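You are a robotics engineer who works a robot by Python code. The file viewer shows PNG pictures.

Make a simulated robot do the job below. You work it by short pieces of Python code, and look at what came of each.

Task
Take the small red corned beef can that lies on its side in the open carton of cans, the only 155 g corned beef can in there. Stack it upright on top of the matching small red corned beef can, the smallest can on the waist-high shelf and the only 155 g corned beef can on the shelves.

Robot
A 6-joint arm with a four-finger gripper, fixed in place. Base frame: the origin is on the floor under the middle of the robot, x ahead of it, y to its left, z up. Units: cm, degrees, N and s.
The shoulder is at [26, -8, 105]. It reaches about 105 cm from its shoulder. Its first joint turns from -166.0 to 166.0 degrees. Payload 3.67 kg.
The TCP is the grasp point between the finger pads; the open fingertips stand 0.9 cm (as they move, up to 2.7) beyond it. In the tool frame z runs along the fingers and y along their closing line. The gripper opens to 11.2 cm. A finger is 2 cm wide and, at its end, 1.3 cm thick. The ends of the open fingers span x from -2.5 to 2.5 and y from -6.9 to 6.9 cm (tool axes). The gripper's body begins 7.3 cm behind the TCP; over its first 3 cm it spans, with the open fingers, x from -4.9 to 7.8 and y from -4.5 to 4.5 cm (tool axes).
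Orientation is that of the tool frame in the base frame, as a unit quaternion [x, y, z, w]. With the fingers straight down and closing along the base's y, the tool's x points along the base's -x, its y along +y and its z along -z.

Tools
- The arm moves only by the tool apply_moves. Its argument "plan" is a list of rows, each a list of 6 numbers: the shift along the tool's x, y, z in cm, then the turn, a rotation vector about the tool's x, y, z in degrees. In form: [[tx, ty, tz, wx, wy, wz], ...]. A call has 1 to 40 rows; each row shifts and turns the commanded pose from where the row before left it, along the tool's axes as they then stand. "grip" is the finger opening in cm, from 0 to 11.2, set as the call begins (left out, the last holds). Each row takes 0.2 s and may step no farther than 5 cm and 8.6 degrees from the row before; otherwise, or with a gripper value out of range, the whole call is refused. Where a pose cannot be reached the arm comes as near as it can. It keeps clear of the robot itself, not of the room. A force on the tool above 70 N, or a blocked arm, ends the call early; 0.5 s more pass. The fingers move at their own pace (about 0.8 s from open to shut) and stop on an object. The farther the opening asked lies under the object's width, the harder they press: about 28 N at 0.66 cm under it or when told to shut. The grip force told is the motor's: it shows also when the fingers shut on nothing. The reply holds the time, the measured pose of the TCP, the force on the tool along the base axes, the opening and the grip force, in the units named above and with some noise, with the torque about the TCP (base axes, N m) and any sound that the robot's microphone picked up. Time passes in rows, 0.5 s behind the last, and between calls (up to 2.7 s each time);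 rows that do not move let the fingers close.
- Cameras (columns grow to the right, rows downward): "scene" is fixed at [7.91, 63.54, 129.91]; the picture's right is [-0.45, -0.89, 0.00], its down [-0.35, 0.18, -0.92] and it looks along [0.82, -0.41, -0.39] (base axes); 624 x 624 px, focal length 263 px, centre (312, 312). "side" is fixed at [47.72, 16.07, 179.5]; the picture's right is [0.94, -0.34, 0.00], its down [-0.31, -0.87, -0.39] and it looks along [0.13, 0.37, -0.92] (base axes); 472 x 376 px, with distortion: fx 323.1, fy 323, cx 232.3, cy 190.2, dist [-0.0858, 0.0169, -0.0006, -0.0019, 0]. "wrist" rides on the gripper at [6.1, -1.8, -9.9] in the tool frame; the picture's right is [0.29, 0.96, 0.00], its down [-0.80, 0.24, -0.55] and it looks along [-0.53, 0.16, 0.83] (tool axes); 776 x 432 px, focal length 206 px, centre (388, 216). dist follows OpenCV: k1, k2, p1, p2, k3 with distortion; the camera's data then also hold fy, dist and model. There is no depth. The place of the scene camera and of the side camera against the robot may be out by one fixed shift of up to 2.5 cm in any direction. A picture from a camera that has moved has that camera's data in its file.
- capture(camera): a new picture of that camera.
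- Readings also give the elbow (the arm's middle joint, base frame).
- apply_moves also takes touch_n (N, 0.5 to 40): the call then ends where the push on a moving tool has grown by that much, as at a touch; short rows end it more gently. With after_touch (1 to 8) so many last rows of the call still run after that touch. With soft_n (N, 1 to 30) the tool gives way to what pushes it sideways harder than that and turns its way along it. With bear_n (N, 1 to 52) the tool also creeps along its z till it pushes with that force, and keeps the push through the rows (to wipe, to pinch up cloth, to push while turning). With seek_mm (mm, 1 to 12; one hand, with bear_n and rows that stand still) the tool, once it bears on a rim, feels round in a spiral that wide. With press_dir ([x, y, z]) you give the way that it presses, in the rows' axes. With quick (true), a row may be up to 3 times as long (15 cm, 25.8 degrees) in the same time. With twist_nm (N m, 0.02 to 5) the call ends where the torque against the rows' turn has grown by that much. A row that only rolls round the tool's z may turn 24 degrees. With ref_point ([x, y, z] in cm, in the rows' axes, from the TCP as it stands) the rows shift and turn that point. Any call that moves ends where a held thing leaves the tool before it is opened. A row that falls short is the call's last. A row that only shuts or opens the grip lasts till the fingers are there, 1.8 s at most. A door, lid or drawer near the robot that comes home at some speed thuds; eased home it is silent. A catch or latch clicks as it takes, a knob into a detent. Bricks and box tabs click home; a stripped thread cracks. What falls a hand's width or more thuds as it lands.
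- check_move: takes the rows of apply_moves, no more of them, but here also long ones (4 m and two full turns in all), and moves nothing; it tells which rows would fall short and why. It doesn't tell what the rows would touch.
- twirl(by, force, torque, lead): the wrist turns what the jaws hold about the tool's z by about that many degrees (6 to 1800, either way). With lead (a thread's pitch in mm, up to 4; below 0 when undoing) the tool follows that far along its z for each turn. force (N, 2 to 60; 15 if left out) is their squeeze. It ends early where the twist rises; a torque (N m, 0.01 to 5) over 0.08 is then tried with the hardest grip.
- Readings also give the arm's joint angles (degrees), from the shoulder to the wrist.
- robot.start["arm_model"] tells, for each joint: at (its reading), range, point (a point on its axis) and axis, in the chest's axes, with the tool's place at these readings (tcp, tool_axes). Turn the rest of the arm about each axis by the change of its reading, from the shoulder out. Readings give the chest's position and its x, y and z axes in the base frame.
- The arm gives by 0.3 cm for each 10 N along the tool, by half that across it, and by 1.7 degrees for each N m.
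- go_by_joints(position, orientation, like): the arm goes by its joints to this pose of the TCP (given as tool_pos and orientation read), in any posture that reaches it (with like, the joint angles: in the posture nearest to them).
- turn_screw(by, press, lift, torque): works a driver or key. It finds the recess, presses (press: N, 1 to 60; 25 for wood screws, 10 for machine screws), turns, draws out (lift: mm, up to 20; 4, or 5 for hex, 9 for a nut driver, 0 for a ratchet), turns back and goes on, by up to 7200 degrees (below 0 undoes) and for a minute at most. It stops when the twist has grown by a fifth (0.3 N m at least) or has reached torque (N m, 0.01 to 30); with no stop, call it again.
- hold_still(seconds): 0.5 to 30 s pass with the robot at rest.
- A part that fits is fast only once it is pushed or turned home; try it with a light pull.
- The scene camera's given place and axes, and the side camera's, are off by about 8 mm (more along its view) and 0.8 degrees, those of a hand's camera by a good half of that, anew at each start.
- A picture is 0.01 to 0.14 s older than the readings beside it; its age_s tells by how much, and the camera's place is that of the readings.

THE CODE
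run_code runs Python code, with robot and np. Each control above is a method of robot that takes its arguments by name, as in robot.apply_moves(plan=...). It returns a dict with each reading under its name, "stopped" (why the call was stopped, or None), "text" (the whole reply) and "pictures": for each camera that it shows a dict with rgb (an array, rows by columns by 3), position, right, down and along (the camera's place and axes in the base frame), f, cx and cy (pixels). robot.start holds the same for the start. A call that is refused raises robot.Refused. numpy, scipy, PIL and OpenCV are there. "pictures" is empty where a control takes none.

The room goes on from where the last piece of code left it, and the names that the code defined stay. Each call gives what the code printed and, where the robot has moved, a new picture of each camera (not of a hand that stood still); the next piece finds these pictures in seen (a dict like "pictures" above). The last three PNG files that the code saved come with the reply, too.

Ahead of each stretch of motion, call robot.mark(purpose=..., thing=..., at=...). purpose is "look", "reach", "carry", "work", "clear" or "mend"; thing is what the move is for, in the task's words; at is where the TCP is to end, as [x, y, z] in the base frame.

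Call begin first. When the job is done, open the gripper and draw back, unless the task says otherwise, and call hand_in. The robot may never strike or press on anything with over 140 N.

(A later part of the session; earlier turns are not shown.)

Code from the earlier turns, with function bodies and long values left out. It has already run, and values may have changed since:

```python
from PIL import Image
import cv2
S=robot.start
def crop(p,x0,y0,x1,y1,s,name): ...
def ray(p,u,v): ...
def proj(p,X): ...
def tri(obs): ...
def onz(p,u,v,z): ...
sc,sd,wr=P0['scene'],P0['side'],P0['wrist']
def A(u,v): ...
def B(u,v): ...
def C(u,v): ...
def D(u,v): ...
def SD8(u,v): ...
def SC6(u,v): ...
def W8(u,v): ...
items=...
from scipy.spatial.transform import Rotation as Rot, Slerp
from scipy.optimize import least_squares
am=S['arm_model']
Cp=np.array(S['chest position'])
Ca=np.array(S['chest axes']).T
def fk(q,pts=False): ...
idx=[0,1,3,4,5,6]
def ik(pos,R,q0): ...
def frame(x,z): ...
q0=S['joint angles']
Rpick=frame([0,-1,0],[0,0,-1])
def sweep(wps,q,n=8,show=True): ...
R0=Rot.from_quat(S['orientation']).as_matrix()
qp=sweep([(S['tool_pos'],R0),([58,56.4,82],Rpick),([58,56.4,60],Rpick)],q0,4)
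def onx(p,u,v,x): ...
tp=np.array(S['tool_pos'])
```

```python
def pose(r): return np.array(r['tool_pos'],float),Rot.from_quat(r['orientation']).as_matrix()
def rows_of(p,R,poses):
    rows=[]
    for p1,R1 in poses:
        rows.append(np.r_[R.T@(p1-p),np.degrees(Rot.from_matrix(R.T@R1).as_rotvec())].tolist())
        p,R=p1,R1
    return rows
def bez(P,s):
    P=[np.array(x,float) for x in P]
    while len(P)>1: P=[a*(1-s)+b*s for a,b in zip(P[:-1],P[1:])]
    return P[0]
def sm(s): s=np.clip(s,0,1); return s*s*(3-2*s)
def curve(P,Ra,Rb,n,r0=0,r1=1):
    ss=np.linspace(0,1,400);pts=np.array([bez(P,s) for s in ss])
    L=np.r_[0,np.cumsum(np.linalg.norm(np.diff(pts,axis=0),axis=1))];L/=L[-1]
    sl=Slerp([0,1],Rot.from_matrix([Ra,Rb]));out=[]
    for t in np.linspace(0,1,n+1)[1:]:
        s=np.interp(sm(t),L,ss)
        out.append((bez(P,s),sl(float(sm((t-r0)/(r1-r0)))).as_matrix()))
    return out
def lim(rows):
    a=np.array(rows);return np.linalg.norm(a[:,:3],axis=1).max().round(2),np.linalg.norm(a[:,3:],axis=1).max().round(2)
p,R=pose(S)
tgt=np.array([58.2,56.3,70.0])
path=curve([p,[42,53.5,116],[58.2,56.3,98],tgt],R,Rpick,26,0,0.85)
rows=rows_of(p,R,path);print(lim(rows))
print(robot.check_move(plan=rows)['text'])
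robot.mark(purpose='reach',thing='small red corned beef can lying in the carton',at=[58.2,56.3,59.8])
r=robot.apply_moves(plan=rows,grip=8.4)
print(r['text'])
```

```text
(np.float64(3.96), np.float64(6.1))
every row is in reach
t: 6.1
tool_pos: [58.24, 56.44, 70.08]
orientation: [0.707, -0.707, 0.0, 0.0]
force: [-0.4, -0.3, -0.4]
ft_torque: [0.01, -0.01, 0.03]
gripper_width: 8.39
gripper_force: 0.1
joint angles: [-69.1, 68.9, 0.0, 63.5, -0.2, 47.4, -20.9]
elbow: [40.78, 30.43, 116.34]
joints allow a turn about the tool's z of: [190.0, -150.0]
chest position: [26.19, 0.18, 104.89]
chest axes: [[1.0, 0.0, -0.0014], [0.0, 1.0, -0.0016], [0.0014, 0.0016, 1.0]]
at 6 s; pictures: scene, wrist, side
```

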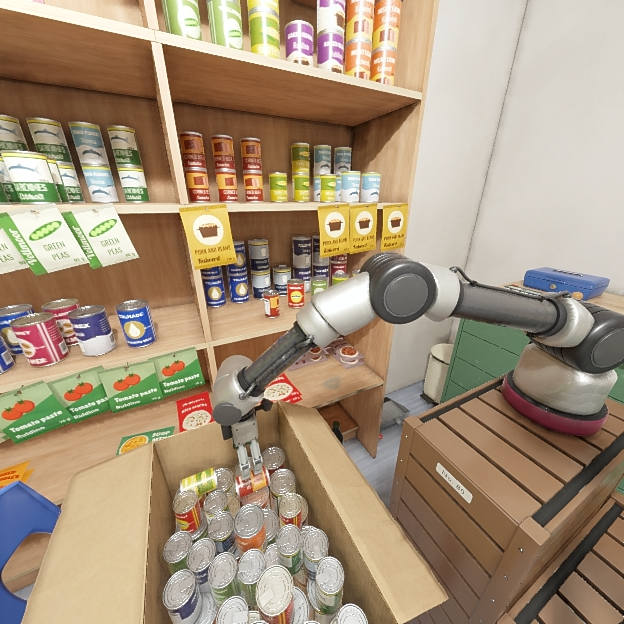

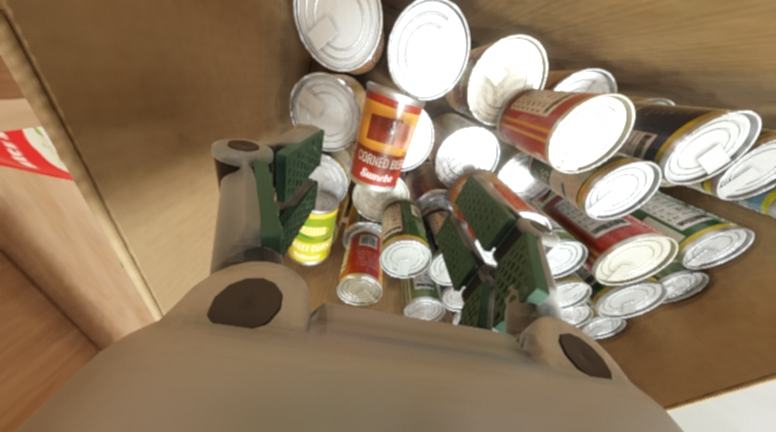

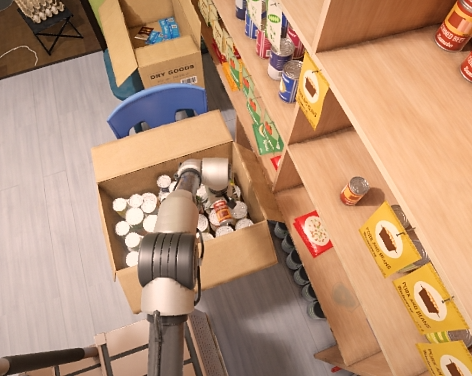

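```python
P1=dict(seen); w1=P1['wrist']; r1=r
print({a:b for a,b in w1.items() if a!='rgb'})
def cyl_pts(c,a,rad,h,n=48):
    a=np.array(a,float);a/=np.linalg.norm(a)
    e1=np.cross(a,[0.3,0.5,0.81]);e1/=np.linalg.norm(e1);e2=np.cross(a,e1)
    t=np.linspace(0,2*np.pi,n)
    ring=rad*(np.outer(np.cos(t),e1)+np.outer(np.sin(t),e2))
    return np.array(c)+a*h/2+ring,np.array(c)-a*h/2+ring
def overlay(p,box,s,name,cyls=(),pts=()):
    x0,y0,x1,y1=box
    im=cv2.resize(np.ascontiguousarray(p['rgb'][y0:y1,x0:x1]),None,fx=s,fy=s,interpolation=cv2.INTER_CUBIC)
    for cy in cyls:
        T,Bm=cyl_pts(*cy)
        al=[]
        for ring in (T,Bm):
            uv=(proj(p,ring)+.5-[x0,y0])*s-.5; al.append(uv)
            cv2.polylines(im,[np.round(uv*16).astype(np.int32)],True,(0,255,255),1,cv2.LINE_AA,4)
        hull=cv2.convexHull(np.round(np.vstack(al)*16).astype(np.int32))
        cv2.polylines(im,[hull],True,(0,255,0),1,cv2.LINE_AA,4)
    for X in pts:
        uv=(proj(p,X)[0]+.5-[x0,y0])*s-.5
        cv2.circle(im,tuple(np.round(uv).astype(int)),3,(255,0,255),-1)
    Image.fromarray(im).save(name)
crop(w1,320,50,470,220,6,'a.png')
overlay(w1,(320,50,470,220),6,'b.png',[([58.2,56.3,59.1],[0,-1,0],2.7,8.7)])
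crop(P1['scene'],190,230,400,370,5,'c.png')
```

```text
{'position': array([60.  , 50.26, 80.  ]), 'right': array([-0.9573, -0.289 , -0.0017]), 'down': array([-0.2415,  0.7966,  0.5542]), 'along': array([-0.1588,  0.5309, -0.8324]), 'f': 206.0, 'cx': 388.0, 'cy': 216.0, 'age_s': 0.029}
at 6 s; pictures: a.png, b.png, c.png
```

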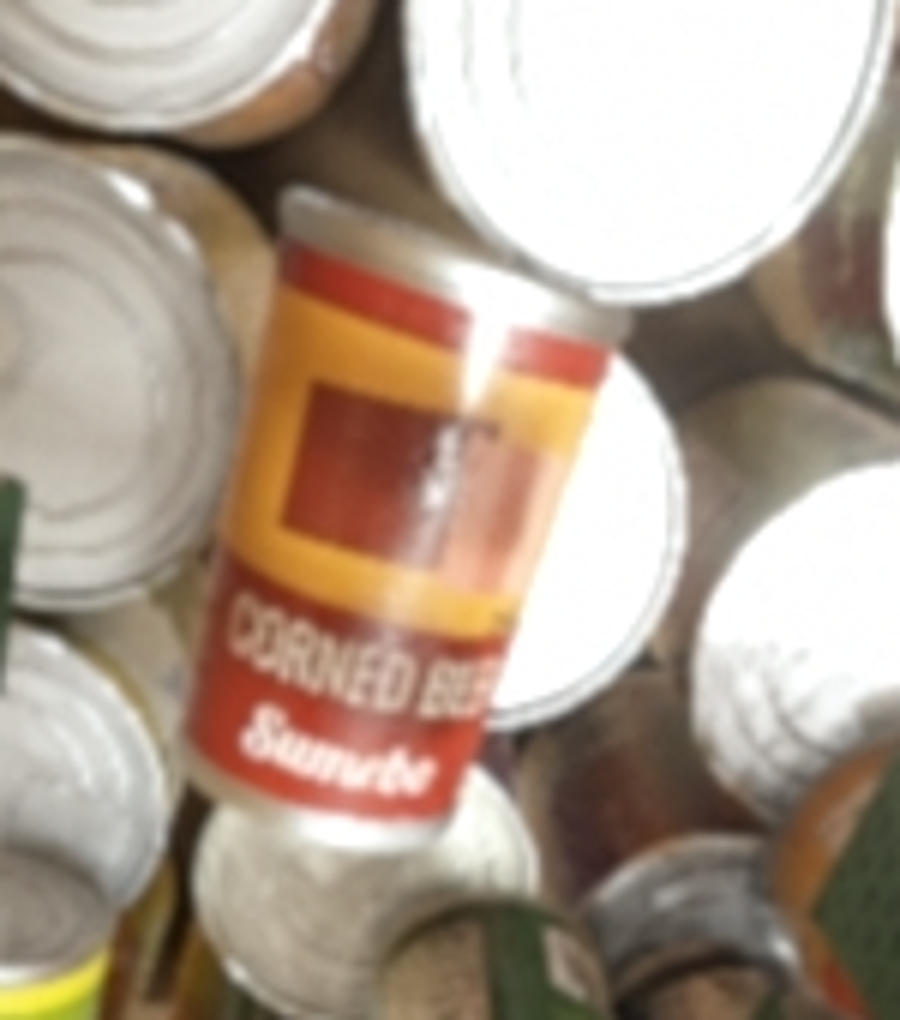

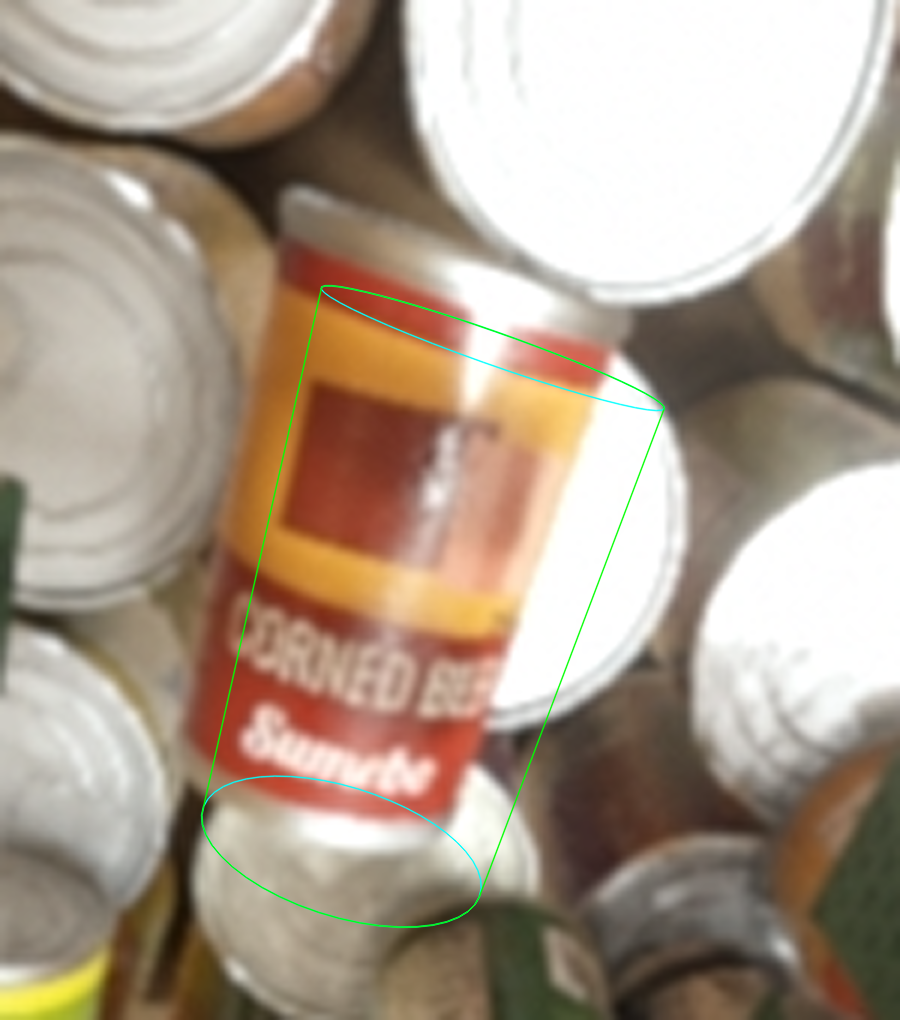

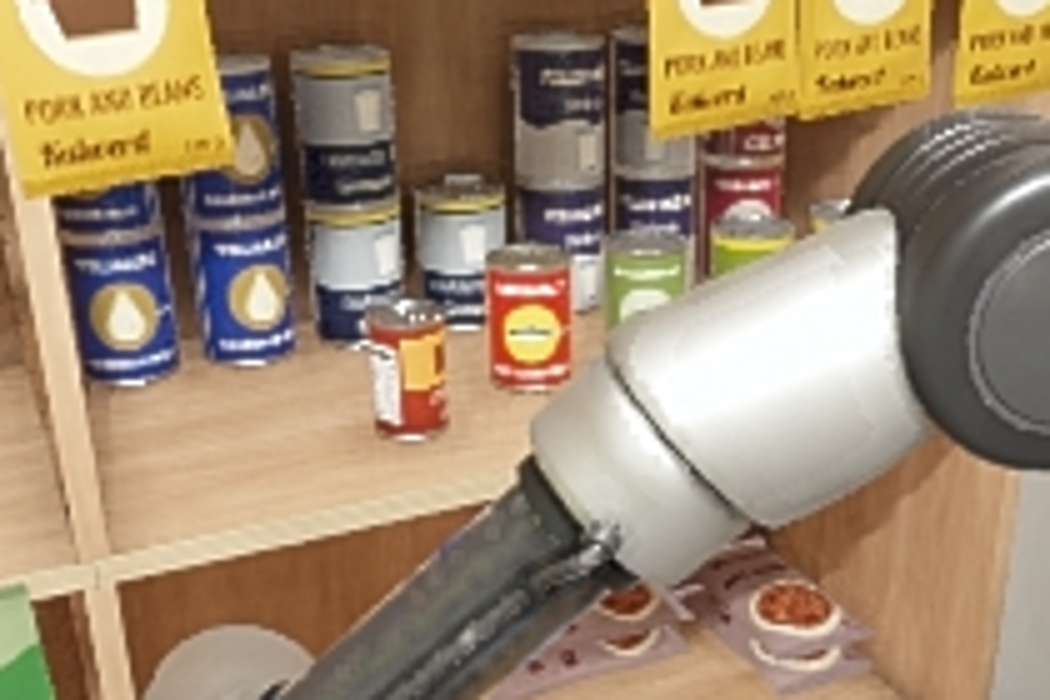

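```python
def W6(u,v): return (320+u/6-.5,50+v/6-.5)
def line_dist(o,d,c,a):
    n=np.cross(d,a);n/=np.linalg.norm(n);return abs((c-o)@n)
def ring_res(p,uv,c,a,rad):
    T,_=cyl_pts(c,a,rad,0,720);q=proj(p,T)
    return np.min(np.linalg.norm(q-np.array(uv),axis=1))
sides=[W6(*x) for x in [(276,255),(240,430),(208,600),(186,730),(610,355),(575,452),(545,530),(495,680),(462,785)]]
top=[W6(*x) for x in [(295,186),(410,222),(530,268),(625,312)]]
bot=[W6(*x) for x in [(200,788),(232,812),(300,840),(380,851),(435,840)]]
def fitcan(rad,L=None):
    def f(x):
        c=x[:3];a=np.array([np.sin(x[3]),-np.cos(x[3]),0]);h=x[4]
        res=[(line_dist(*ray(w1,*uv),c,a)-rad)*10 for uv in sides]
        res+=[ring_res(w1,uv,c+a*h/2,a,rad+.05) for uv in top]
        res+=[ring_res(w1,uv,c-a*h/2,a,rad+.05) for uv in bot]
        return res
    s=least_squares(f,[59,54.9,59.2,0,8.7],diff_step=1e-4,x_scale=[1,1,1,.1,1]);return s
for rad in (2.6,2.65,2.7):
    s=fitcan(rad);print(rad,s.x[:3].round(2),np.degrees(s.x[3]).round(1),s.x[4].round(2),np.abs(s.fun).max().round(2))
print(tri([(wr,376.4,203.5),(w1,*proj(w1,s.x[:3])[0])]))
for k,uv in {'can right top':(429,52),'can far top':(324,113),'red can right top':(590,134),'can left top':(405,259),'can low':(468,158)}.items():
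    o=items[k];print(k,tri([x for x in o if x[0] is wr]+[(w1,*uv)]),tri([x for x in o if x[0] is not wr])[0])
Image.fromarray(w1['rgb']).resize((776*2,432*2),Image.BICUBIC).save('a.png')
```

```text
2.6 [59.04 55.35 58.38] 0.3 8.87 0.76
2.65 [59.02 55.45 57.97] 0.3 9.04 0.78
2.7 [59.   55.55 57.55] 0.3 9.21 0.79
(array([59.  , 55.56, 57.52]), [0.01, 0.01])
can right top (array([56.87, 47.08, 54.66]), [0.02, 0.02]) [56.11 49.08 56.95]
can far top (array([66.01, 55.38, 54.28]), [0.04, 0.04]) [64.62 56.68 56.71]
red can right top (array([44.68, 49.36, 63.88]), [0.16, 0.16]) [44.63 50.98 64.97]
can left top (array([53.46, 65.23, 63.86]), [0.16, 0.16]) [52.98 66.25 65.31]
can low (array([48.36, 55.16, 55.12]), [0.01, 0.01]) [47.99 56.58 57.02]
at 6 s; pictures: a.png
```

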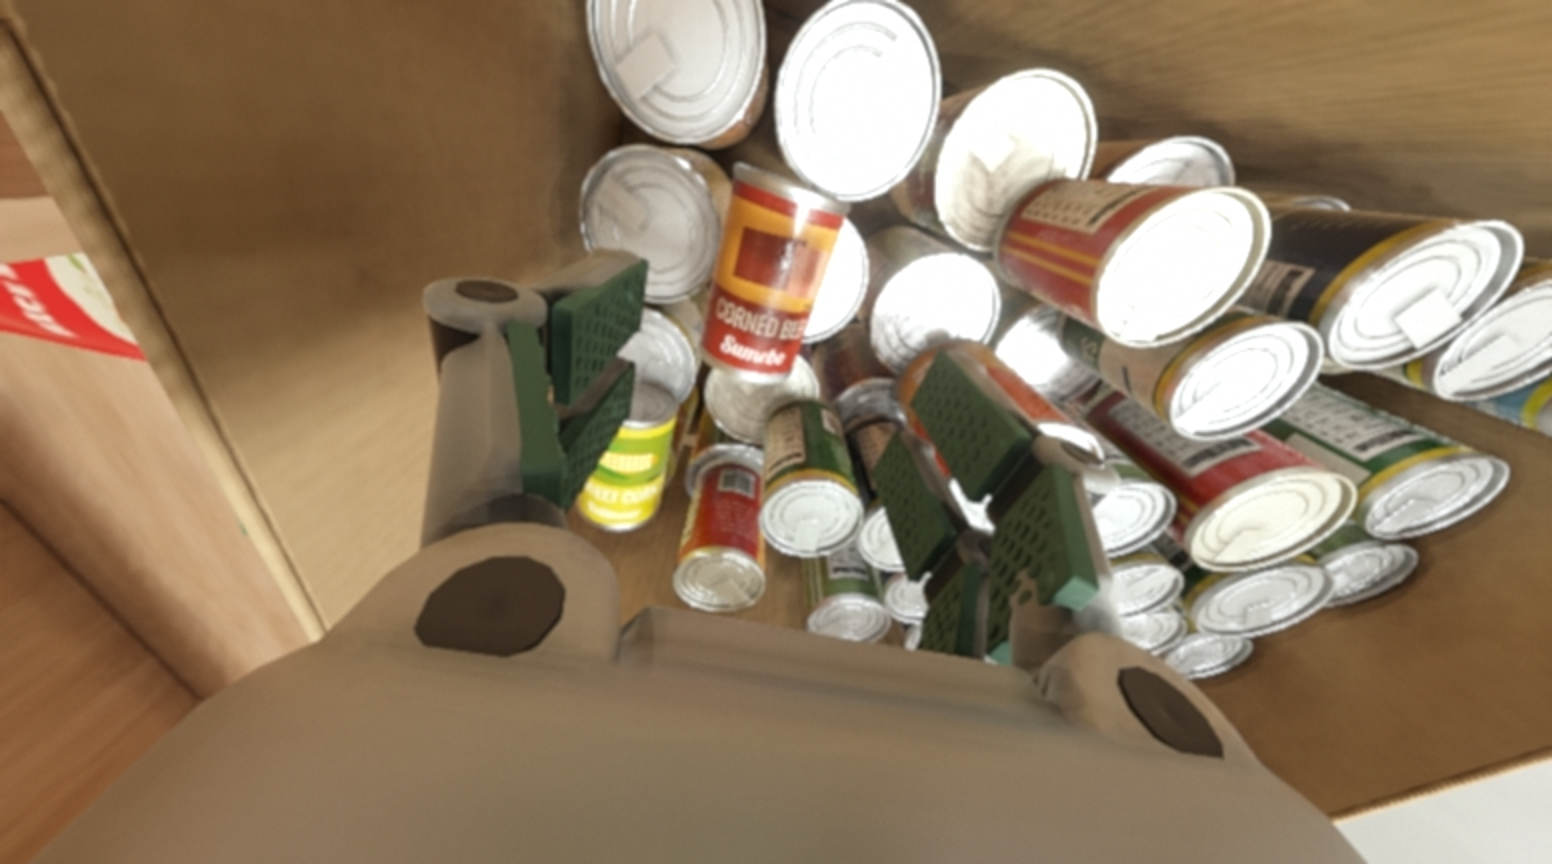

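```python
tp0,Rt0=pose(S)
corn=[(x,y,0.9) for y in (5.61,-5.61) for x in (2.5,.5,-.5,-2.5)]
X0=[tp0+Rt0@np.array(c) for c in corn]
overlay(wr,(220,100,560,310),4,'a.png',pts=X0)
overlay(sc,(270,220,500,370),6,'b.png',pts=X0)
overlay(sd,(20,150,80,245),12,'c.png',pts=X0)
```

```text
at 6 s; pictures: a.png, b.png, c.png
```

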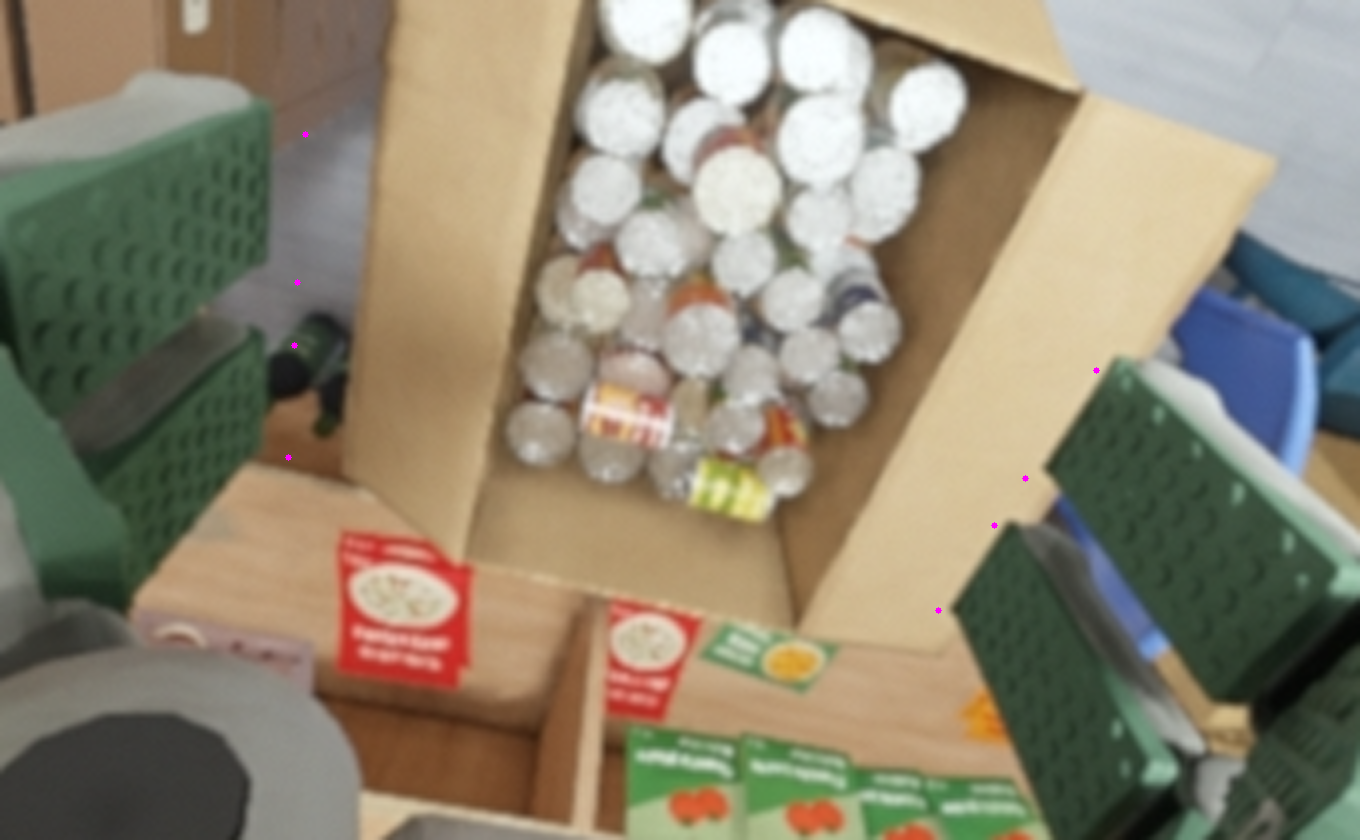

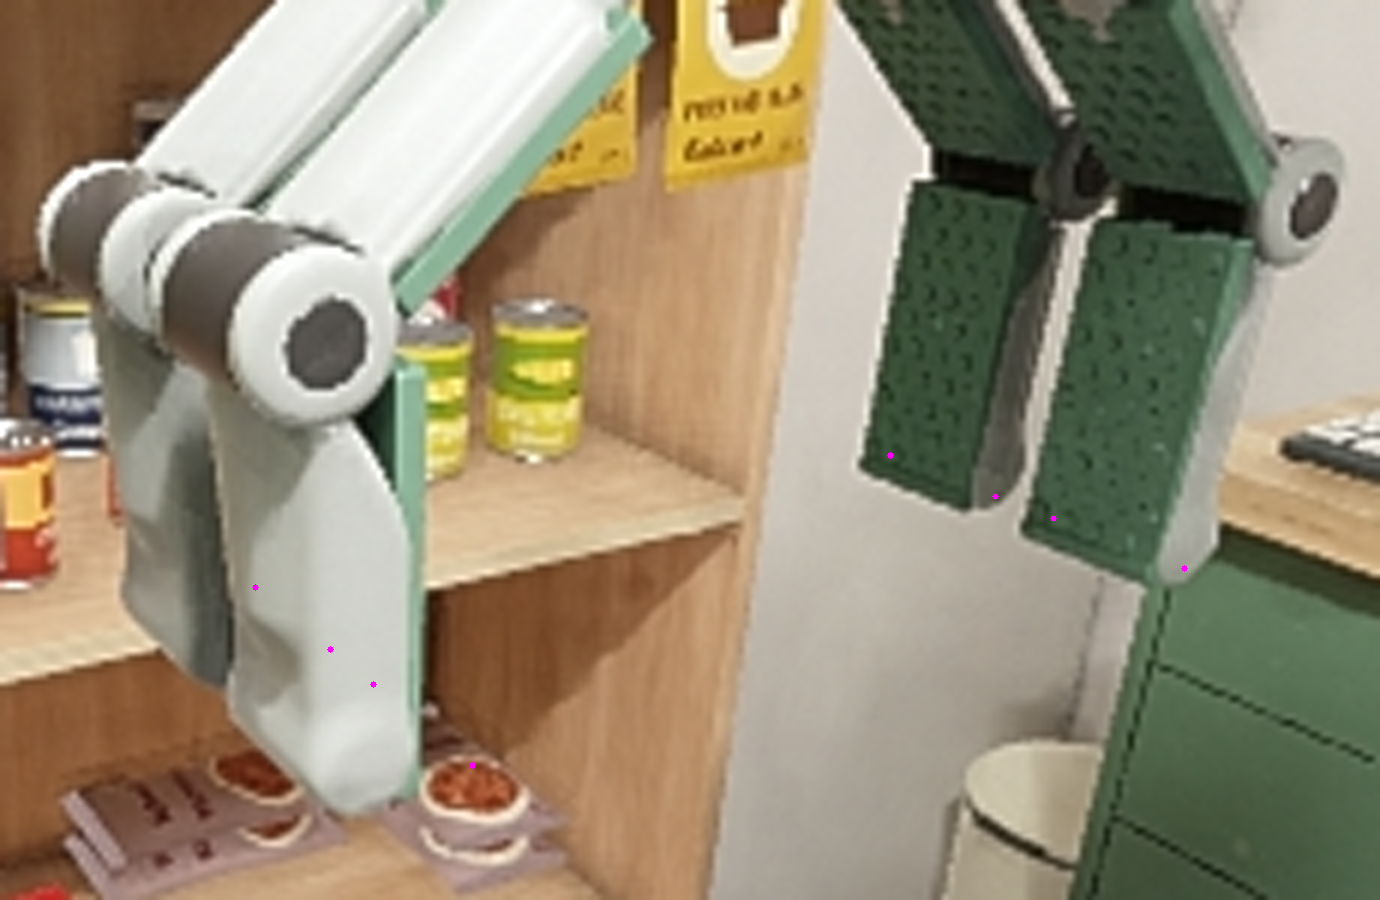

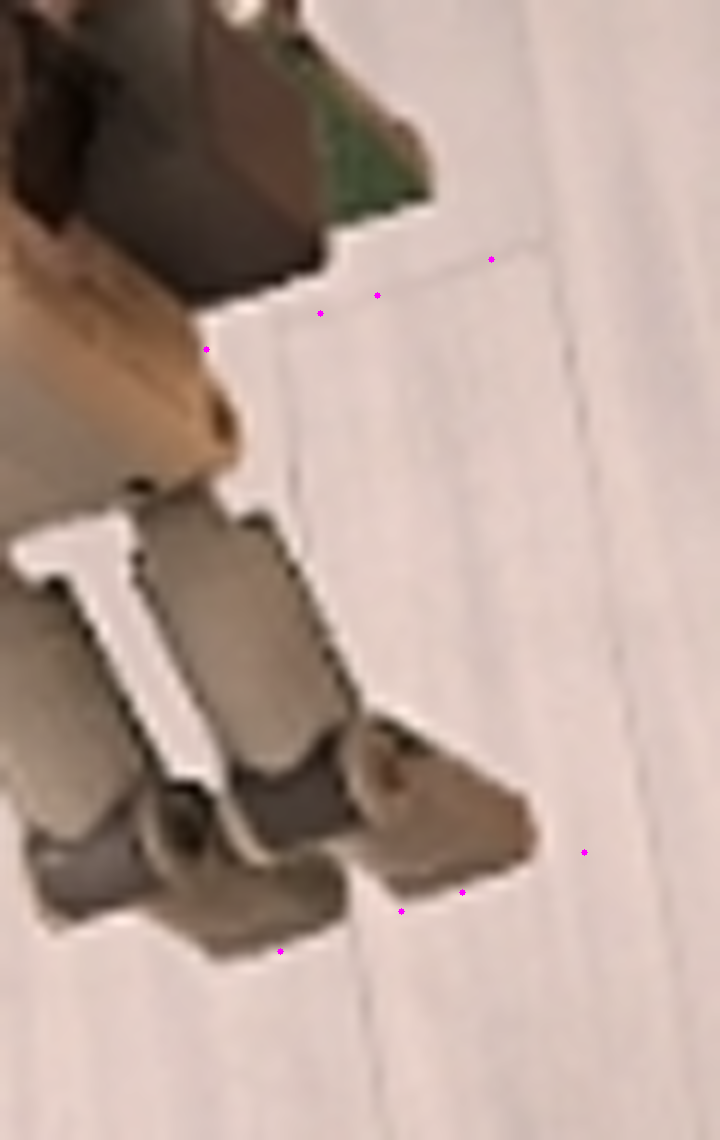

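```python
def adj(p,kind,x,Rtool=None):
    # x: common3, scene 6, side 6, wrist 6 (camera axes)
    o={'scene':3,'side':9,'wrist':15}[kind]
    M=np.stack([p['right'],p['down'],p['along']],1)
    u,_,vt=np.linalg.svd(M);M=u@vt
    q=dict(p);q['position']=p['position']+M@x[o:o+3]+(x[:3] if kind!='wrist' else 0)
    M2=M@Rot.from_rotvec(np.radians(x[o+3:o+6])).as_matrix()
    q['right'],q['down'],q['along']=M2.T
    return q
def kind(p): return 'side' if 'dist' in p else ('scene' if p['rgb'].shape[0]==624 else 'wrist')
def cr(p,x0,y0,s): return lambda u,v:(p,x0+u/s-.5,y0+v/s-.5)
Wf=cr(wr,220,100,4);Sf=cr(sc,270,220,6);Df=cr(sd,20,150,12);W2=cr(w1,0,0,2)
fing=[((2.5,-1),Wf(270,103)),((.5,-1),Wf(268,262)),((-.5,-1),Wf(265,328)),((-2.5,-1),Wf(260,448)),
((2.5,1),Wf(1113,357)),((.5,1),Wf(1045,468)),((-.5,1),Wf(1007,520)),((-2.5,1),Wf(953,607)),
((2.5,-1),Sf(1143,583)),((.5,-1),Sf(1021,533)),((-.5,-1),Sf(965,510)),((-2.5,-1),Sf(860,467)),((2.5,1),Sf(420,793)),
((-2.5,1),Df(435,198))]
ties={k:list(v) for k,v in items.items() if k not in('flap right far','carton near left','carton near right','can under','lying top end','lying bottom end','can low','shelfcan bot')}
ties['can right top'].append(W2(858,104));ties['can far top'].append(W2(652,226));ties['red can right top'].append(W2(1178,266))
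ties['can left top'].append(W2(811,517))
ties['red left']=[SC6(152,432),SD8(279,181),W8(690,541),W2(719,580)]
ties['carton far left'].append(W2(322,640))
def bundle(ties,extra=None,nx=0,x0e=()):
    keys=list(ties);X0=np.array([tri(ties[k])[0] for k in keys])
    def f(v):
        x=v[:21];tz,hw,xo=v[21:24];X=v[24+nx:].reshape(-1,3);cache={}
        def cam(p):
            if id(p) not in cache: cache[id(p)]=adj(p,kind(p),x)
            return cache[id(p)]
        res=list(x[:3]/1.2)+list(x[3:9]/[.45,.45,.7,.5,.5,.5])+list(x[9:15]/[.45,.45,.7,.5,.5,.5])+list(x[15:21]/[.25,.25,.4,.3,.3,.3])
        res+=[(tz-.85)/.15,(hw-5.61)/.08,xo/.05]
        for (fx,sy),(p,u,vv) in fing:
            res+=list((proj(cam(p),tp0+Rt0@np.array([fx+np.sign(fx)*xo*(1 if abs(fx)>1 else -1),sy*hw,tz]))[0]-[u,vv])/1.0)
        for k,Xk in zip(keys,X):
            for p,u,vv in ties[k]:
                res+=list((proj(cam(p),Xk)[0]-[u,vv])/(1.2 if p is w1 else .6))
        if extra: res+=extra(cam,v[24:24+nx])
        return np.array(res)
    s=least_squares(f,np.r_[np.zeros(21),.85,5.61,0,x0e,X0.ravel()],loss='soft_l1',f_scale=2)
    return s,dict(zip(keys,s.x[24+nx:].reshape(-1,3)))
sB,XB=bundle(ties)
xc=sB.x[:21]
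print(xc[:3].round(2),xc[3:].reshape(3,6).round(2),sB.x[21:24].round(2),np.sqrt(np.mean(sB.fun**2)))
for k,v in XB.items():print(k,v.round(2))
w1raw=w1
w1=adj(w1raw,'wrist',xc)
for rad in (2.6,2.65,2.7):
    s=fitcan(rad);print(rad,s.x[:3].round(2),np.degrees(s.x[3]).round(1),s.x[4].round(2),np.abs(s.fun).max().round(2))
w1=w1raw
print(tri([(adj(sc,'scene',xc),252,481),(adj(sd,'side',xc),222.6,212),(adj(wr,'wrist',xc),376.4,203.5)]))
```

```text
[ 0.15 -0.7   0.11] [[-0.06 -0.04  0.07 -0.04  0.41  0.11]
 [ 0.    0.13 -0.09 -0.3   0.4   0.13]
 [ 0.07  0.13  0.63 -0.24 -0.06  0.18]] [ 0.82  5.61 -0.03] 1.6864524503108012
carton far right [71.44 43.01 71.48]
carton far left [76.27 78.26 67.41]
flap right near [17.95 29.89 62.86]
shelf div edge [83.41 59.04 90.6 ]
upper shelf div [ 82.85  59.15 129.03]
pkt1 bl [ 81.73  59.36 113.5 ]
pkt1 br [ 81.55  48.81 114.37]
pkt1 tr [ 81.47  49.87 129.07]
orange can top [45.71 59.19 65.2 ]
red can right top [45.22 49.72 64.06]
can right top [56.86 47.69 55.7 ]
can far right top [65.27 47.57 55.67]
can far top [65.21 55.37 56.04]
can far2 top [65.45 63.07 55.63]
can left top [53.75 65.09 64.3 ]
can left2 [48.19 64.85 64.19]
shelfcan top [ 92.61  35.96 100.29]
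red left [57.2  71.63 64.16]
2.6 [58.8  55.85 57.93] 0.1 8.88 0.73
2.65 [58.78 55.96 57.52] 0.1 9.05 0.73
2.7 [58.76 56.05 57.1 ] 0.1 9.22 0.75
(array([59.17, 55.56, 58.06]), [0.1, 0.06, 0.16])
at 6 s; pictures: none, as the robot has not moved
```

```python
ties['carton far left']=list(items['carton far left'])
sB,XB=bundle(ties)
xc=sB.x[:21]
print(xc[:3].round(2),xc[3:].reshape(3,6).round(2),sB.x[21:24].round(2),np.sqrt(np.mean(sB.fun**2)))
for k,v in XB.items():print(k,v.round(2))
w1=adj(w1raw,'wrist',xc)
for rad in (2.55,2.6,2.65,2.7):
    s=fitcan(rad);print(rad,s.x[:3].round(2),np.degrees(s.x[3]).round(1),s.x[4].round(2),np.abs(s.fun).max().round(2))
w1=w1raw
print(tri([(adj(sc,'scene',xc),252,481),(adj(sd,'side',xc),222.6,212),(adj(wr,'wrist',xc),376.4,203.5)]))
print(sB.fun.round(1))
```

```text
[ 0.17 -0.57  0.11] [[ 0.06 -0.06  0.01 -0.13  0.34 -0.08]
 [ 0.03  0.01  0.08 -0.43  0.29 -0.06]
 [ 0.06  0.16  0.59 -0.09 -0.01  0.23]] [ 0.83  5.63 -0.02] 0.5531252611730496
carton far right [71.28 43.08 71.4 ]
carton far left [70.97 77.23 71.6 ]
flap right near [17.81 29.82 62.8 ]
shelf div edge [83.19 59.2  90.49]
upper shelf div [ 82.65  59.37 128.89]
pkt1 bl [ 81.52  59.56 113.38]
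pkt1 br [ 81.39  49.02 114.27]
pkt1 tr [ 81.32  50.1  128.95]
orange can top [45.53 59.21 65.08]
red can right top [45.06 49.69 63.95]
can right top [56.79 47.62 55.41]
can far right top [65.09 47.62 55.54]
can far top [65.26 55.41 55.62]
can far2 top [65.22 63.12 55.49]
can left top [53.63 65.17 64.11]
can left2 [47.99 64.88 64.06]
shelfcan top [ 92.46  36.2  100.2 ]
red left [57.09 71.73 63.97]
2.55 [58.83 55.7  58.38] 0.1 8.71 0.77
2.6 [58.81 55.8  57.97] 0.1 8.87 0.79
2.65 [58.79 55.9  57.55] 0.1 9.05 0.76
2.7 [58.77 56.   57.13] 0.1 9.22 0.77
(array([58.97, 55.59, 57.96]), [0.1, 0.06, 0.15])
[ 0.1 -0.5  0.1  0.1 -0.1  0.  -0.3  0.7 -0.2  0.1  0.   0.1 -0.9  0.6
 -0.1  0.3  0.6  1.5 -0.3 -0.   0.8 -0.2  0.3 -0.4  0.3  0.  -0.3 -0.5
  0.   0.8  0.5  0.   0.9 -0.5 -0.7 -0.1  0.1  0.1 -0.9  0.2  1.3  0.2
  0.3  0.  -0.5 -0.2 -0.1  0.1 -0.7 -0.3  1.2  0.3 -1.8 -0.6 -0.6 -0.7
 -0.3  0.8  0.3  1.  -0.8  2.  -0.3 -0.3  0.1  0.2 -0.6 -0.2  0.4 -0.9
  0.6  0.3  0.  -0.7  1.1  0.8 -0.2 -1.5  0.6  0.4 -0.1 -0.8 -1.2 -0.6
  0.   1.2 -0.2 -0.1  0.   0.2  0.3 -0.   0.2 -0.5  0.1 -0.3  0.7 -0.1
 -0.4 -0.  -0.5  0.2 -0.2  0.3 -0.9 -0.1  0.1  1.8  1.   0.4  0.2 -0.2
 -0.4 -0.5 -0.1  1.2  0.9 -0.1  0.2 -0.1 -0.2 -0.2  0.2 -0.5 -0.3 -0.
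 -0.3 -0.1 -0.   0.2 -0.1 -0.2  0.3  0.3  0.1 -0.3 -0.1  0.2 -0.1  0.1
  0.3  0.2 -0.   0.1  0.2  0.7 -0.3 -0.1 -0.   0.3 -0.4 -0.6 -0.   0.1
  0.3 -0.4  0.4 -0.3]
at 6 s; pictures: none, as the robot has not moved
```

```python
p,R=pose(r)
g=np.array([58.85,55.75,58.75])
path=curve([p,[58.85,55.75,66],[58.85,55.75,63],g],R,Rpick,10)
rows=rows_of(p,R,path);print(lim(rows))
robot.mark(purpose='reach',thing='small red corned beef can lying in the carton',at=g.tolist())
r=robot.apply_moves(plan=rows)
print(r['text'])
```

```text
(np.float64(1.69), np.float64(0.0))
t: 8.4
tool_pos: [58.79, 55.66, 59.02]
orientation: [0.707, -0.707, 0.001, 0.0]
force: [-0.4, -0.5, -0.5]
ft_torque: [0.02, 0.0, -0.03]
gripper_width: 8.39
gripper_force: 0.0
joint angles: [-68.4, 81.0, 0.0, 56.0, -0.2, 42.9, -21.6]
elbow: [41.69, 31.66, 107.72]
joints allow a turn about the tool's z of: [190.0, -150.0]
chest position: [26.2, 0.18, 104.89]
chest axes: [[1.0, 0.0, -0.0014], [0.0, 1.0, -0.0017], [0.0014, 0.0017, 1.0]]
at 8 s; pictures: scene, wrist, side
```

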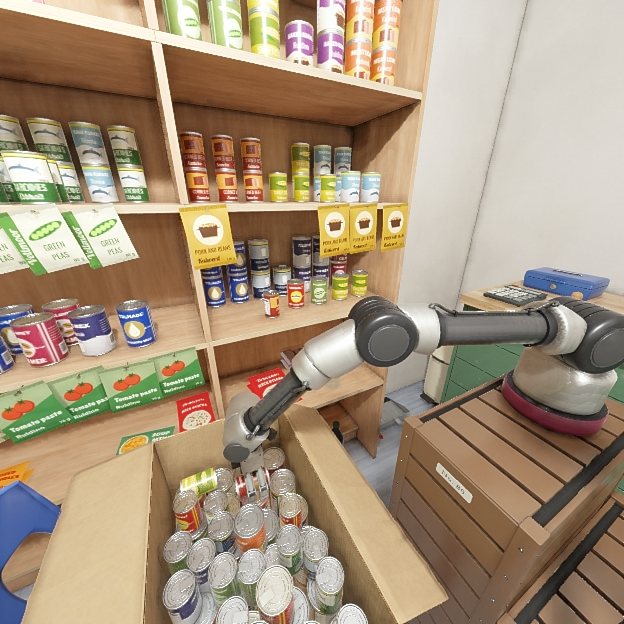

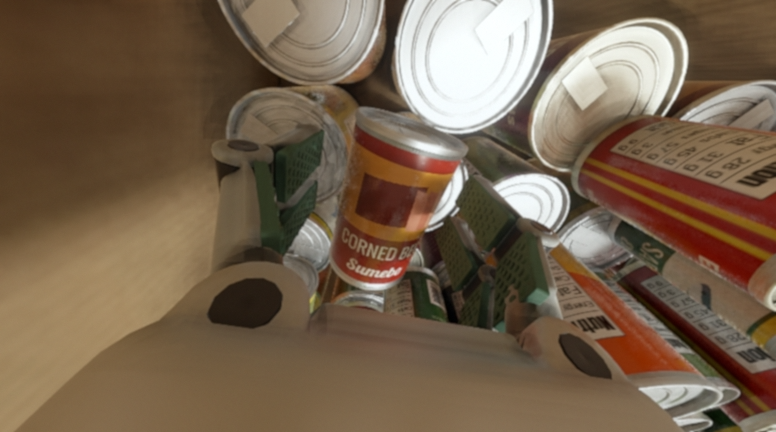

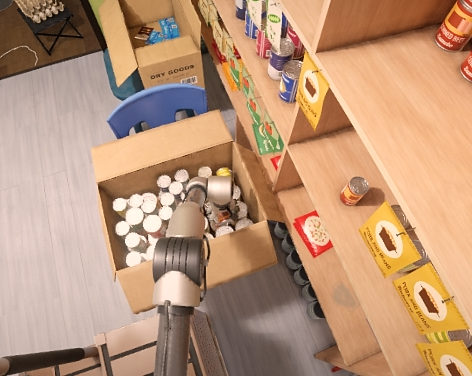

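```python
P2=dict(seen);r2=r;w2=P2['wrist']
crop(w2,310,90,490,310,5,'a.png')
overlay(adj(w2,'wrist',xc),(310,90,490,310),5,'b.png',[([58.82,55.8,58.0],[0,-1,0],2.63,8.85)])
```

```text
at 8 s; pictures: a.png, b.png
```

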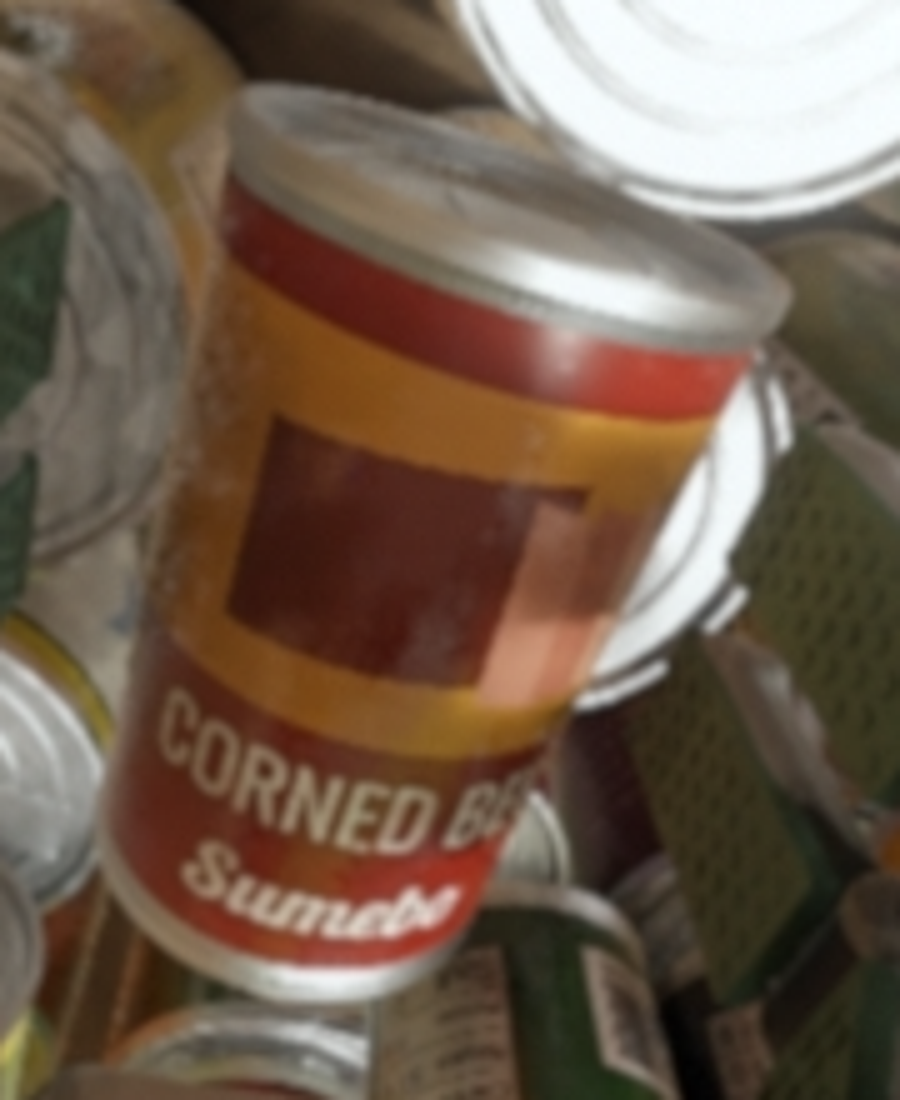

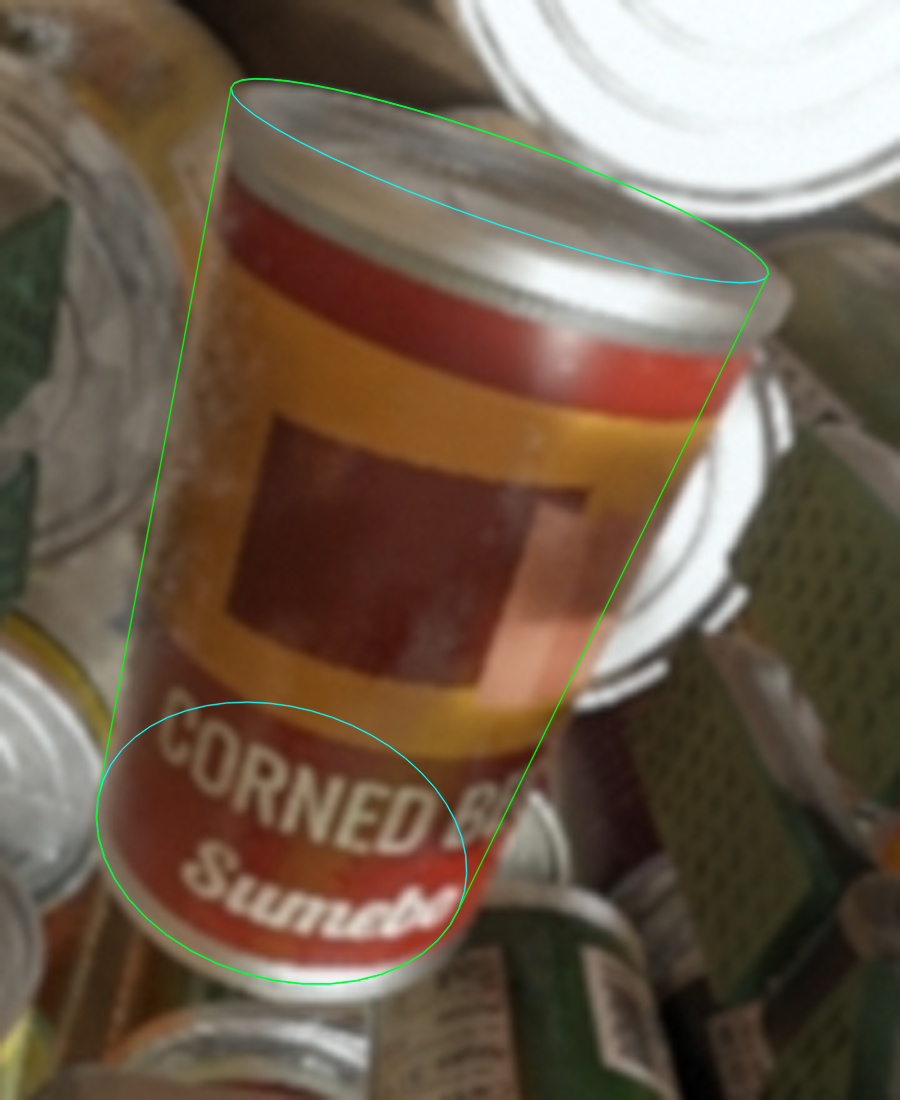

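```python
robot.mark(purpose='reach',thing='small red corned beef can lying in the carton',at=g.tolist())
r=robot.apply_moves(plan=[[0]*6],grip=4.3)
print(r['text'])
```

```text
t: 9.4
tool_pos: [58.82, 55.62, 59.07]
orientation: [0.707, -0.707, 0.0, 0.001]
force: [-1.0, -0.2, 0.2]
mean force: [-0.28, -0.26, 0.41]
ft_torque: [0.04, 0.03, 0.05]
gripper_width: 5.18
gripper_force: 22.7
joint angles: [-68.3, 81.0, 0.0, 55.9, -0.1, 43.1, -21.8]
elbow: [41.69, 31.66, 107.72]
joints allow a turn about the tool's z of: [190.0, -150.0]
chest position: [26.19, 0.18, 104.89]
chest axes: [[1.0, 0.0, -0.0014], [0.0, 1.0, -0.0016], [0.0014, 0.0016, 1.0]]
at 9 s; pictures: scene, wrist, side
```

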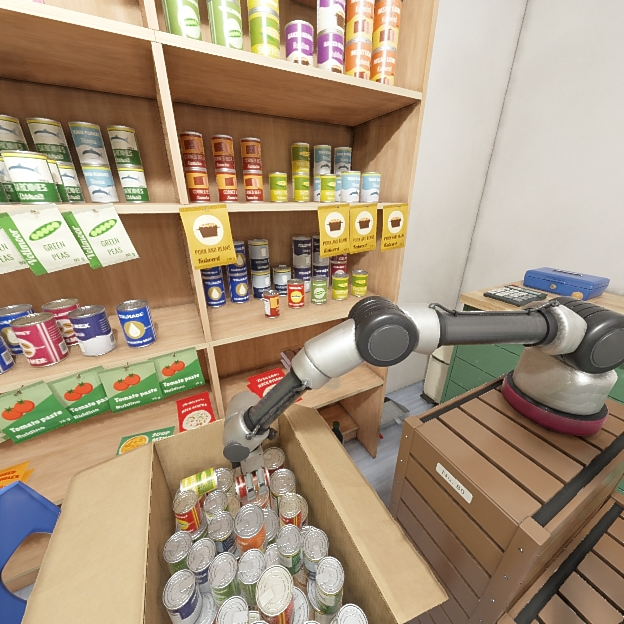

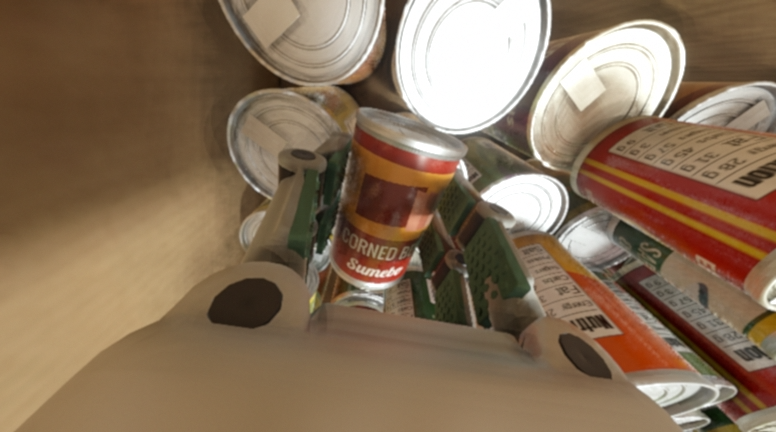

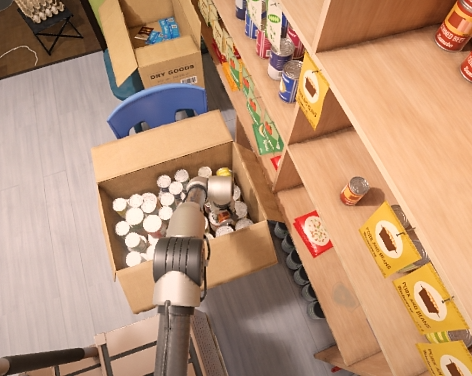

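```python
P3=dict(seen);r3=r;w3=P3['wrist']
p3,R3=pose(r3)
Mw=np.stack([w3['right'],w3['down'],w3['along']],1);Mt=R3.T@Mw;ct=R3.T@(w3['position']-p3)
def wcam(p,R):
    q=dict(w3);q['position']=p+R@ct;q['right'],q['down'],q['along']=(R@Mt).T;return adj(q,'wrist',xc)
Tt=XB['shelfcan top']
Rpl=frame([0,0,1],[1,0,0])
CP=[p3,[58.8,55.7,88],[58,36.2,107],[84,36.2,107]]
path=curve(CP,R3,Rpl,30,0.22,0.95)
q=r3['joint angles']
for i,(pp,RR) in enumerate(path):
    q,e=ik(pp,RR,q);wc=wcam(pp,RR)
    print(i,pp.round(1),RR[:,2].round(2),q.round(0),proj(wc,[Tt,Tt-[0,0,8.8]]).round(0).tolist(),'cam',(pp+RR@[9,-2,-12]).round(0))
```

```text
0 [58.8 55.6 59.3] [-0. -0. -1.] [-68.  81.   0.  55.   0.  44. -22.] [[530.0, 222.0], [563.0, 255.0]] cam [61. 47. 71.]
1 [58.8 55.6 59.9] [-0. -0. -1.] [-68.  80.   0.  56.   0.  44. -22.] [[532.0, 224.0], [566.0, 258.0]] cam [61. 47. 72.]
2 [58.8 55.6 60.9] [-0. -0. -1.] [-68.  79.   0.  57.   0.  44. -22.] [[535.0, 227.0], [571.0, 263.0]] cam [61. 47. 73.]
3 [58.8 55.5 62.3] [-0. -0. -1.] [-68.  77.   0.  59.   0.  44. -22.] [[540.0, 231.0], [579.0, 270.0]] cam [61. 47. 74.]
4 [58.8 55.4 64. ] [-0. -0. -1.] [-68.  75.   0.  60.   0.  44. -22.] [[547.0, 237.0], [589.0, 280.0]] cam [61. 46. 76.]
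5 [58.8 55.3 66. ] [-0. -0. -1.] [-68.  73.   0.  63.   0.  45. -22.] [[556.0, 244.0], [604.0, 292.0]] cam [61. 46. 78.]
6 [58.8 55.  68.3] [-0. -0. -1.] [-68.  70.   0.  65.  -0.  45. -22.] [[567.0, 254.0], [623.0, 308.0]] cam [61. 46. 80.]
7 [58.8 54.6 70.7] [ 0.01 -0.02 -1.  ] [-68.  67.   0.  67.  -1.  46. -22.] [[582.0, 272.0], [650.0, 338.0]] cam [61. 46. 83.]
8 [58.9 54.1 73.4] [ 0.04 -0.04 -1.  ] [-69.  64.   0.  69.  -4.  48. -21.] [[602.0, 303.0], [689.0, 391.0]] cam [61. 46. 86.]
9 [59.  53.4 76.2] [ 0.08 -0.08 -0.99] [-69.  61.   0.  71.  -8.  50. -20.] [[630.0, 350.0], [754.0, 480.0]] cam [61. 45. 89.]
10 [59.1 52.5 79.1] [ 0.13 -0.12 -0.98] [-70.  58.   0.  74. -12.  52. -19.] [[672.0, 423.0], [881.0, 657.0]] cam [61. 45. 92.]
11 [59.3 51.5 82.1] [ 0.2  -0.17 -0.97] [-71.  56.   0.  76. -17.  55. -19.] [[747.0, 551.0], [1258.0, 1171.0]] cam [60. 45. 96.]
12 [59.7 50.3 85.1] [ 0.27 -0.21 -0.94] [-72.  53.   0.  79. -23.  57. -19.] [[920.0, 836.0], [75426.0, 100159.0]] cam [60. 45. 99.]
13 [60.1 49.  88.1] [ 0.35 -0.26 -0.9 ] [-73.  50.   0.  82. -29.  60. -19.] [[1788.0, 2222.0], [-276.0, -849.0]] cam [ 60.  45. 103.]
14 [60.8 47.5 91. ] [ 0.44 -0.29 -0.85] [-74.  47.   0.  86. -35.  62. -19.] [[-801.0, -1856.0], [110.0, -317.0]] cam [ 60.  44. 106.]
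15 [61.6 46.  93.9] [ 0.53 -0.32 -0.79] [-74.  44.   0.  90. -42.  64. -20.] [[52.0, -489.0], [235.0, -132.0]] cam [ 60.  44. 109.]
16 [62.8 44.3 96.5] [ 0.62 -0.33 -0.71] [-74.  42.   0.  94. -49.  66. -20.] [[221.0, -205.0], [295.0, -32.0]] cam [ 60.  43. 111.]
17 [64.2 42.7 98.9] [ 0.7  -0.33 -0.63] [-73.  39.   0.  99. -57.  67. -21.] [[290.0, -75.0], [328.0, 33.0]] cam [ 60.  42. 113.]
18 [ 66.   41.2 101.1] [ 0.78 -0.32 -0.54] [-72.  37.   0. 103. -65.  68. -21.] [[326.0, 2.0], [347.0, 81.0]] cam [ 61.  42. 115.]
19 [ 68.   39.8 102.8] [ 0.84 -0.29 -0.45] [-70.  36.   0. 107. -74.  68. -21.] [[347.0, 54.0], [358.0, 118.0]] cam [ 61.  41. 116.]
20 [ 70.3  38.7 104.3] [ 0.89 -0.26 -0.36] [-67.  35.   0. 111. -83.  69. -21.] [[359.0, 93.0], [364.0, 149.0]] cam [ 63.  40. 117.]
21 [ 72.6  37.8 105.3] [ 0.94 -0.22 -0.28] [-64.  34.   0. 113. -92.  69. -21.] [[366.0, 124.0], [367.0, 176.0]] cam [ 64.  40. 117.]
22 [ 74.9  37.2 106. ] [ 0.96 -0.17 -0.21] [ -61.   34.    0.  115. -101.   70.  -21.] [[370.0, 149.0], [367.0, 199.0]] cam [ 65.  39. 117.]
23 [ 77.1  36.7 106.5] [ 0.98 -0.12 -0.14] [ -57.   35.    0.  116. -109.   71.  -21.] [[371.0, 169.0], [365.0, 218.0]] cam [ 67.  39. 117.]
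24 [ 79.1  36.5 106.7] [ 0.99 -0.08 -0.09] [ -54.   36.    0.  116. -116.   71.  -21.] [[372.0, 185.0], [362.0, 235.0]] cam [ 68.  39. 117.]
25 [ 80.8  36.3 106.9] [ 1.   -0.04 -0.04] [ -52.   37.    0.  115. -121.   72.  -21.] [[371.0, 198.0], [359.0, 249.0]] cam [ 69.  38. 116.]
26 [ 82.1  36.2 107. ] [ 1.   -0.02 -0.02] [ -50.   38.    0.  115. -126.   72.  -21.] [[370.0, 208.0], [356.0, 260.0]] cam [ 70.  38. 116.]
27 [ 83.1  36.2 107. ] [ 1. -0. -0.] [ -48.   38.    0.  114. -128.   72.  -22.] [[369.0, 215.0], [354.0, 268.0]] cam [ 71.  38. 116.]
28 [ 83.8  36.2 107. ] [ 1. -0. -0.] [ -48.   39.    0.  113. -129.   71.  -22.] [[369.0, 218.0], [353.0, 272.0]] cam [ 72.  38. 116.]
29 [ 84.   36.2 107. ] [ 1. -0. -0.] [ -48.   39.    0.  113. -129.   71.  -22.] [[369.0, 220.0], [352.0, 273.0]] cam [ 72.  38. 116.]
at 9 s; pictures: none, as the robot has not moved
```

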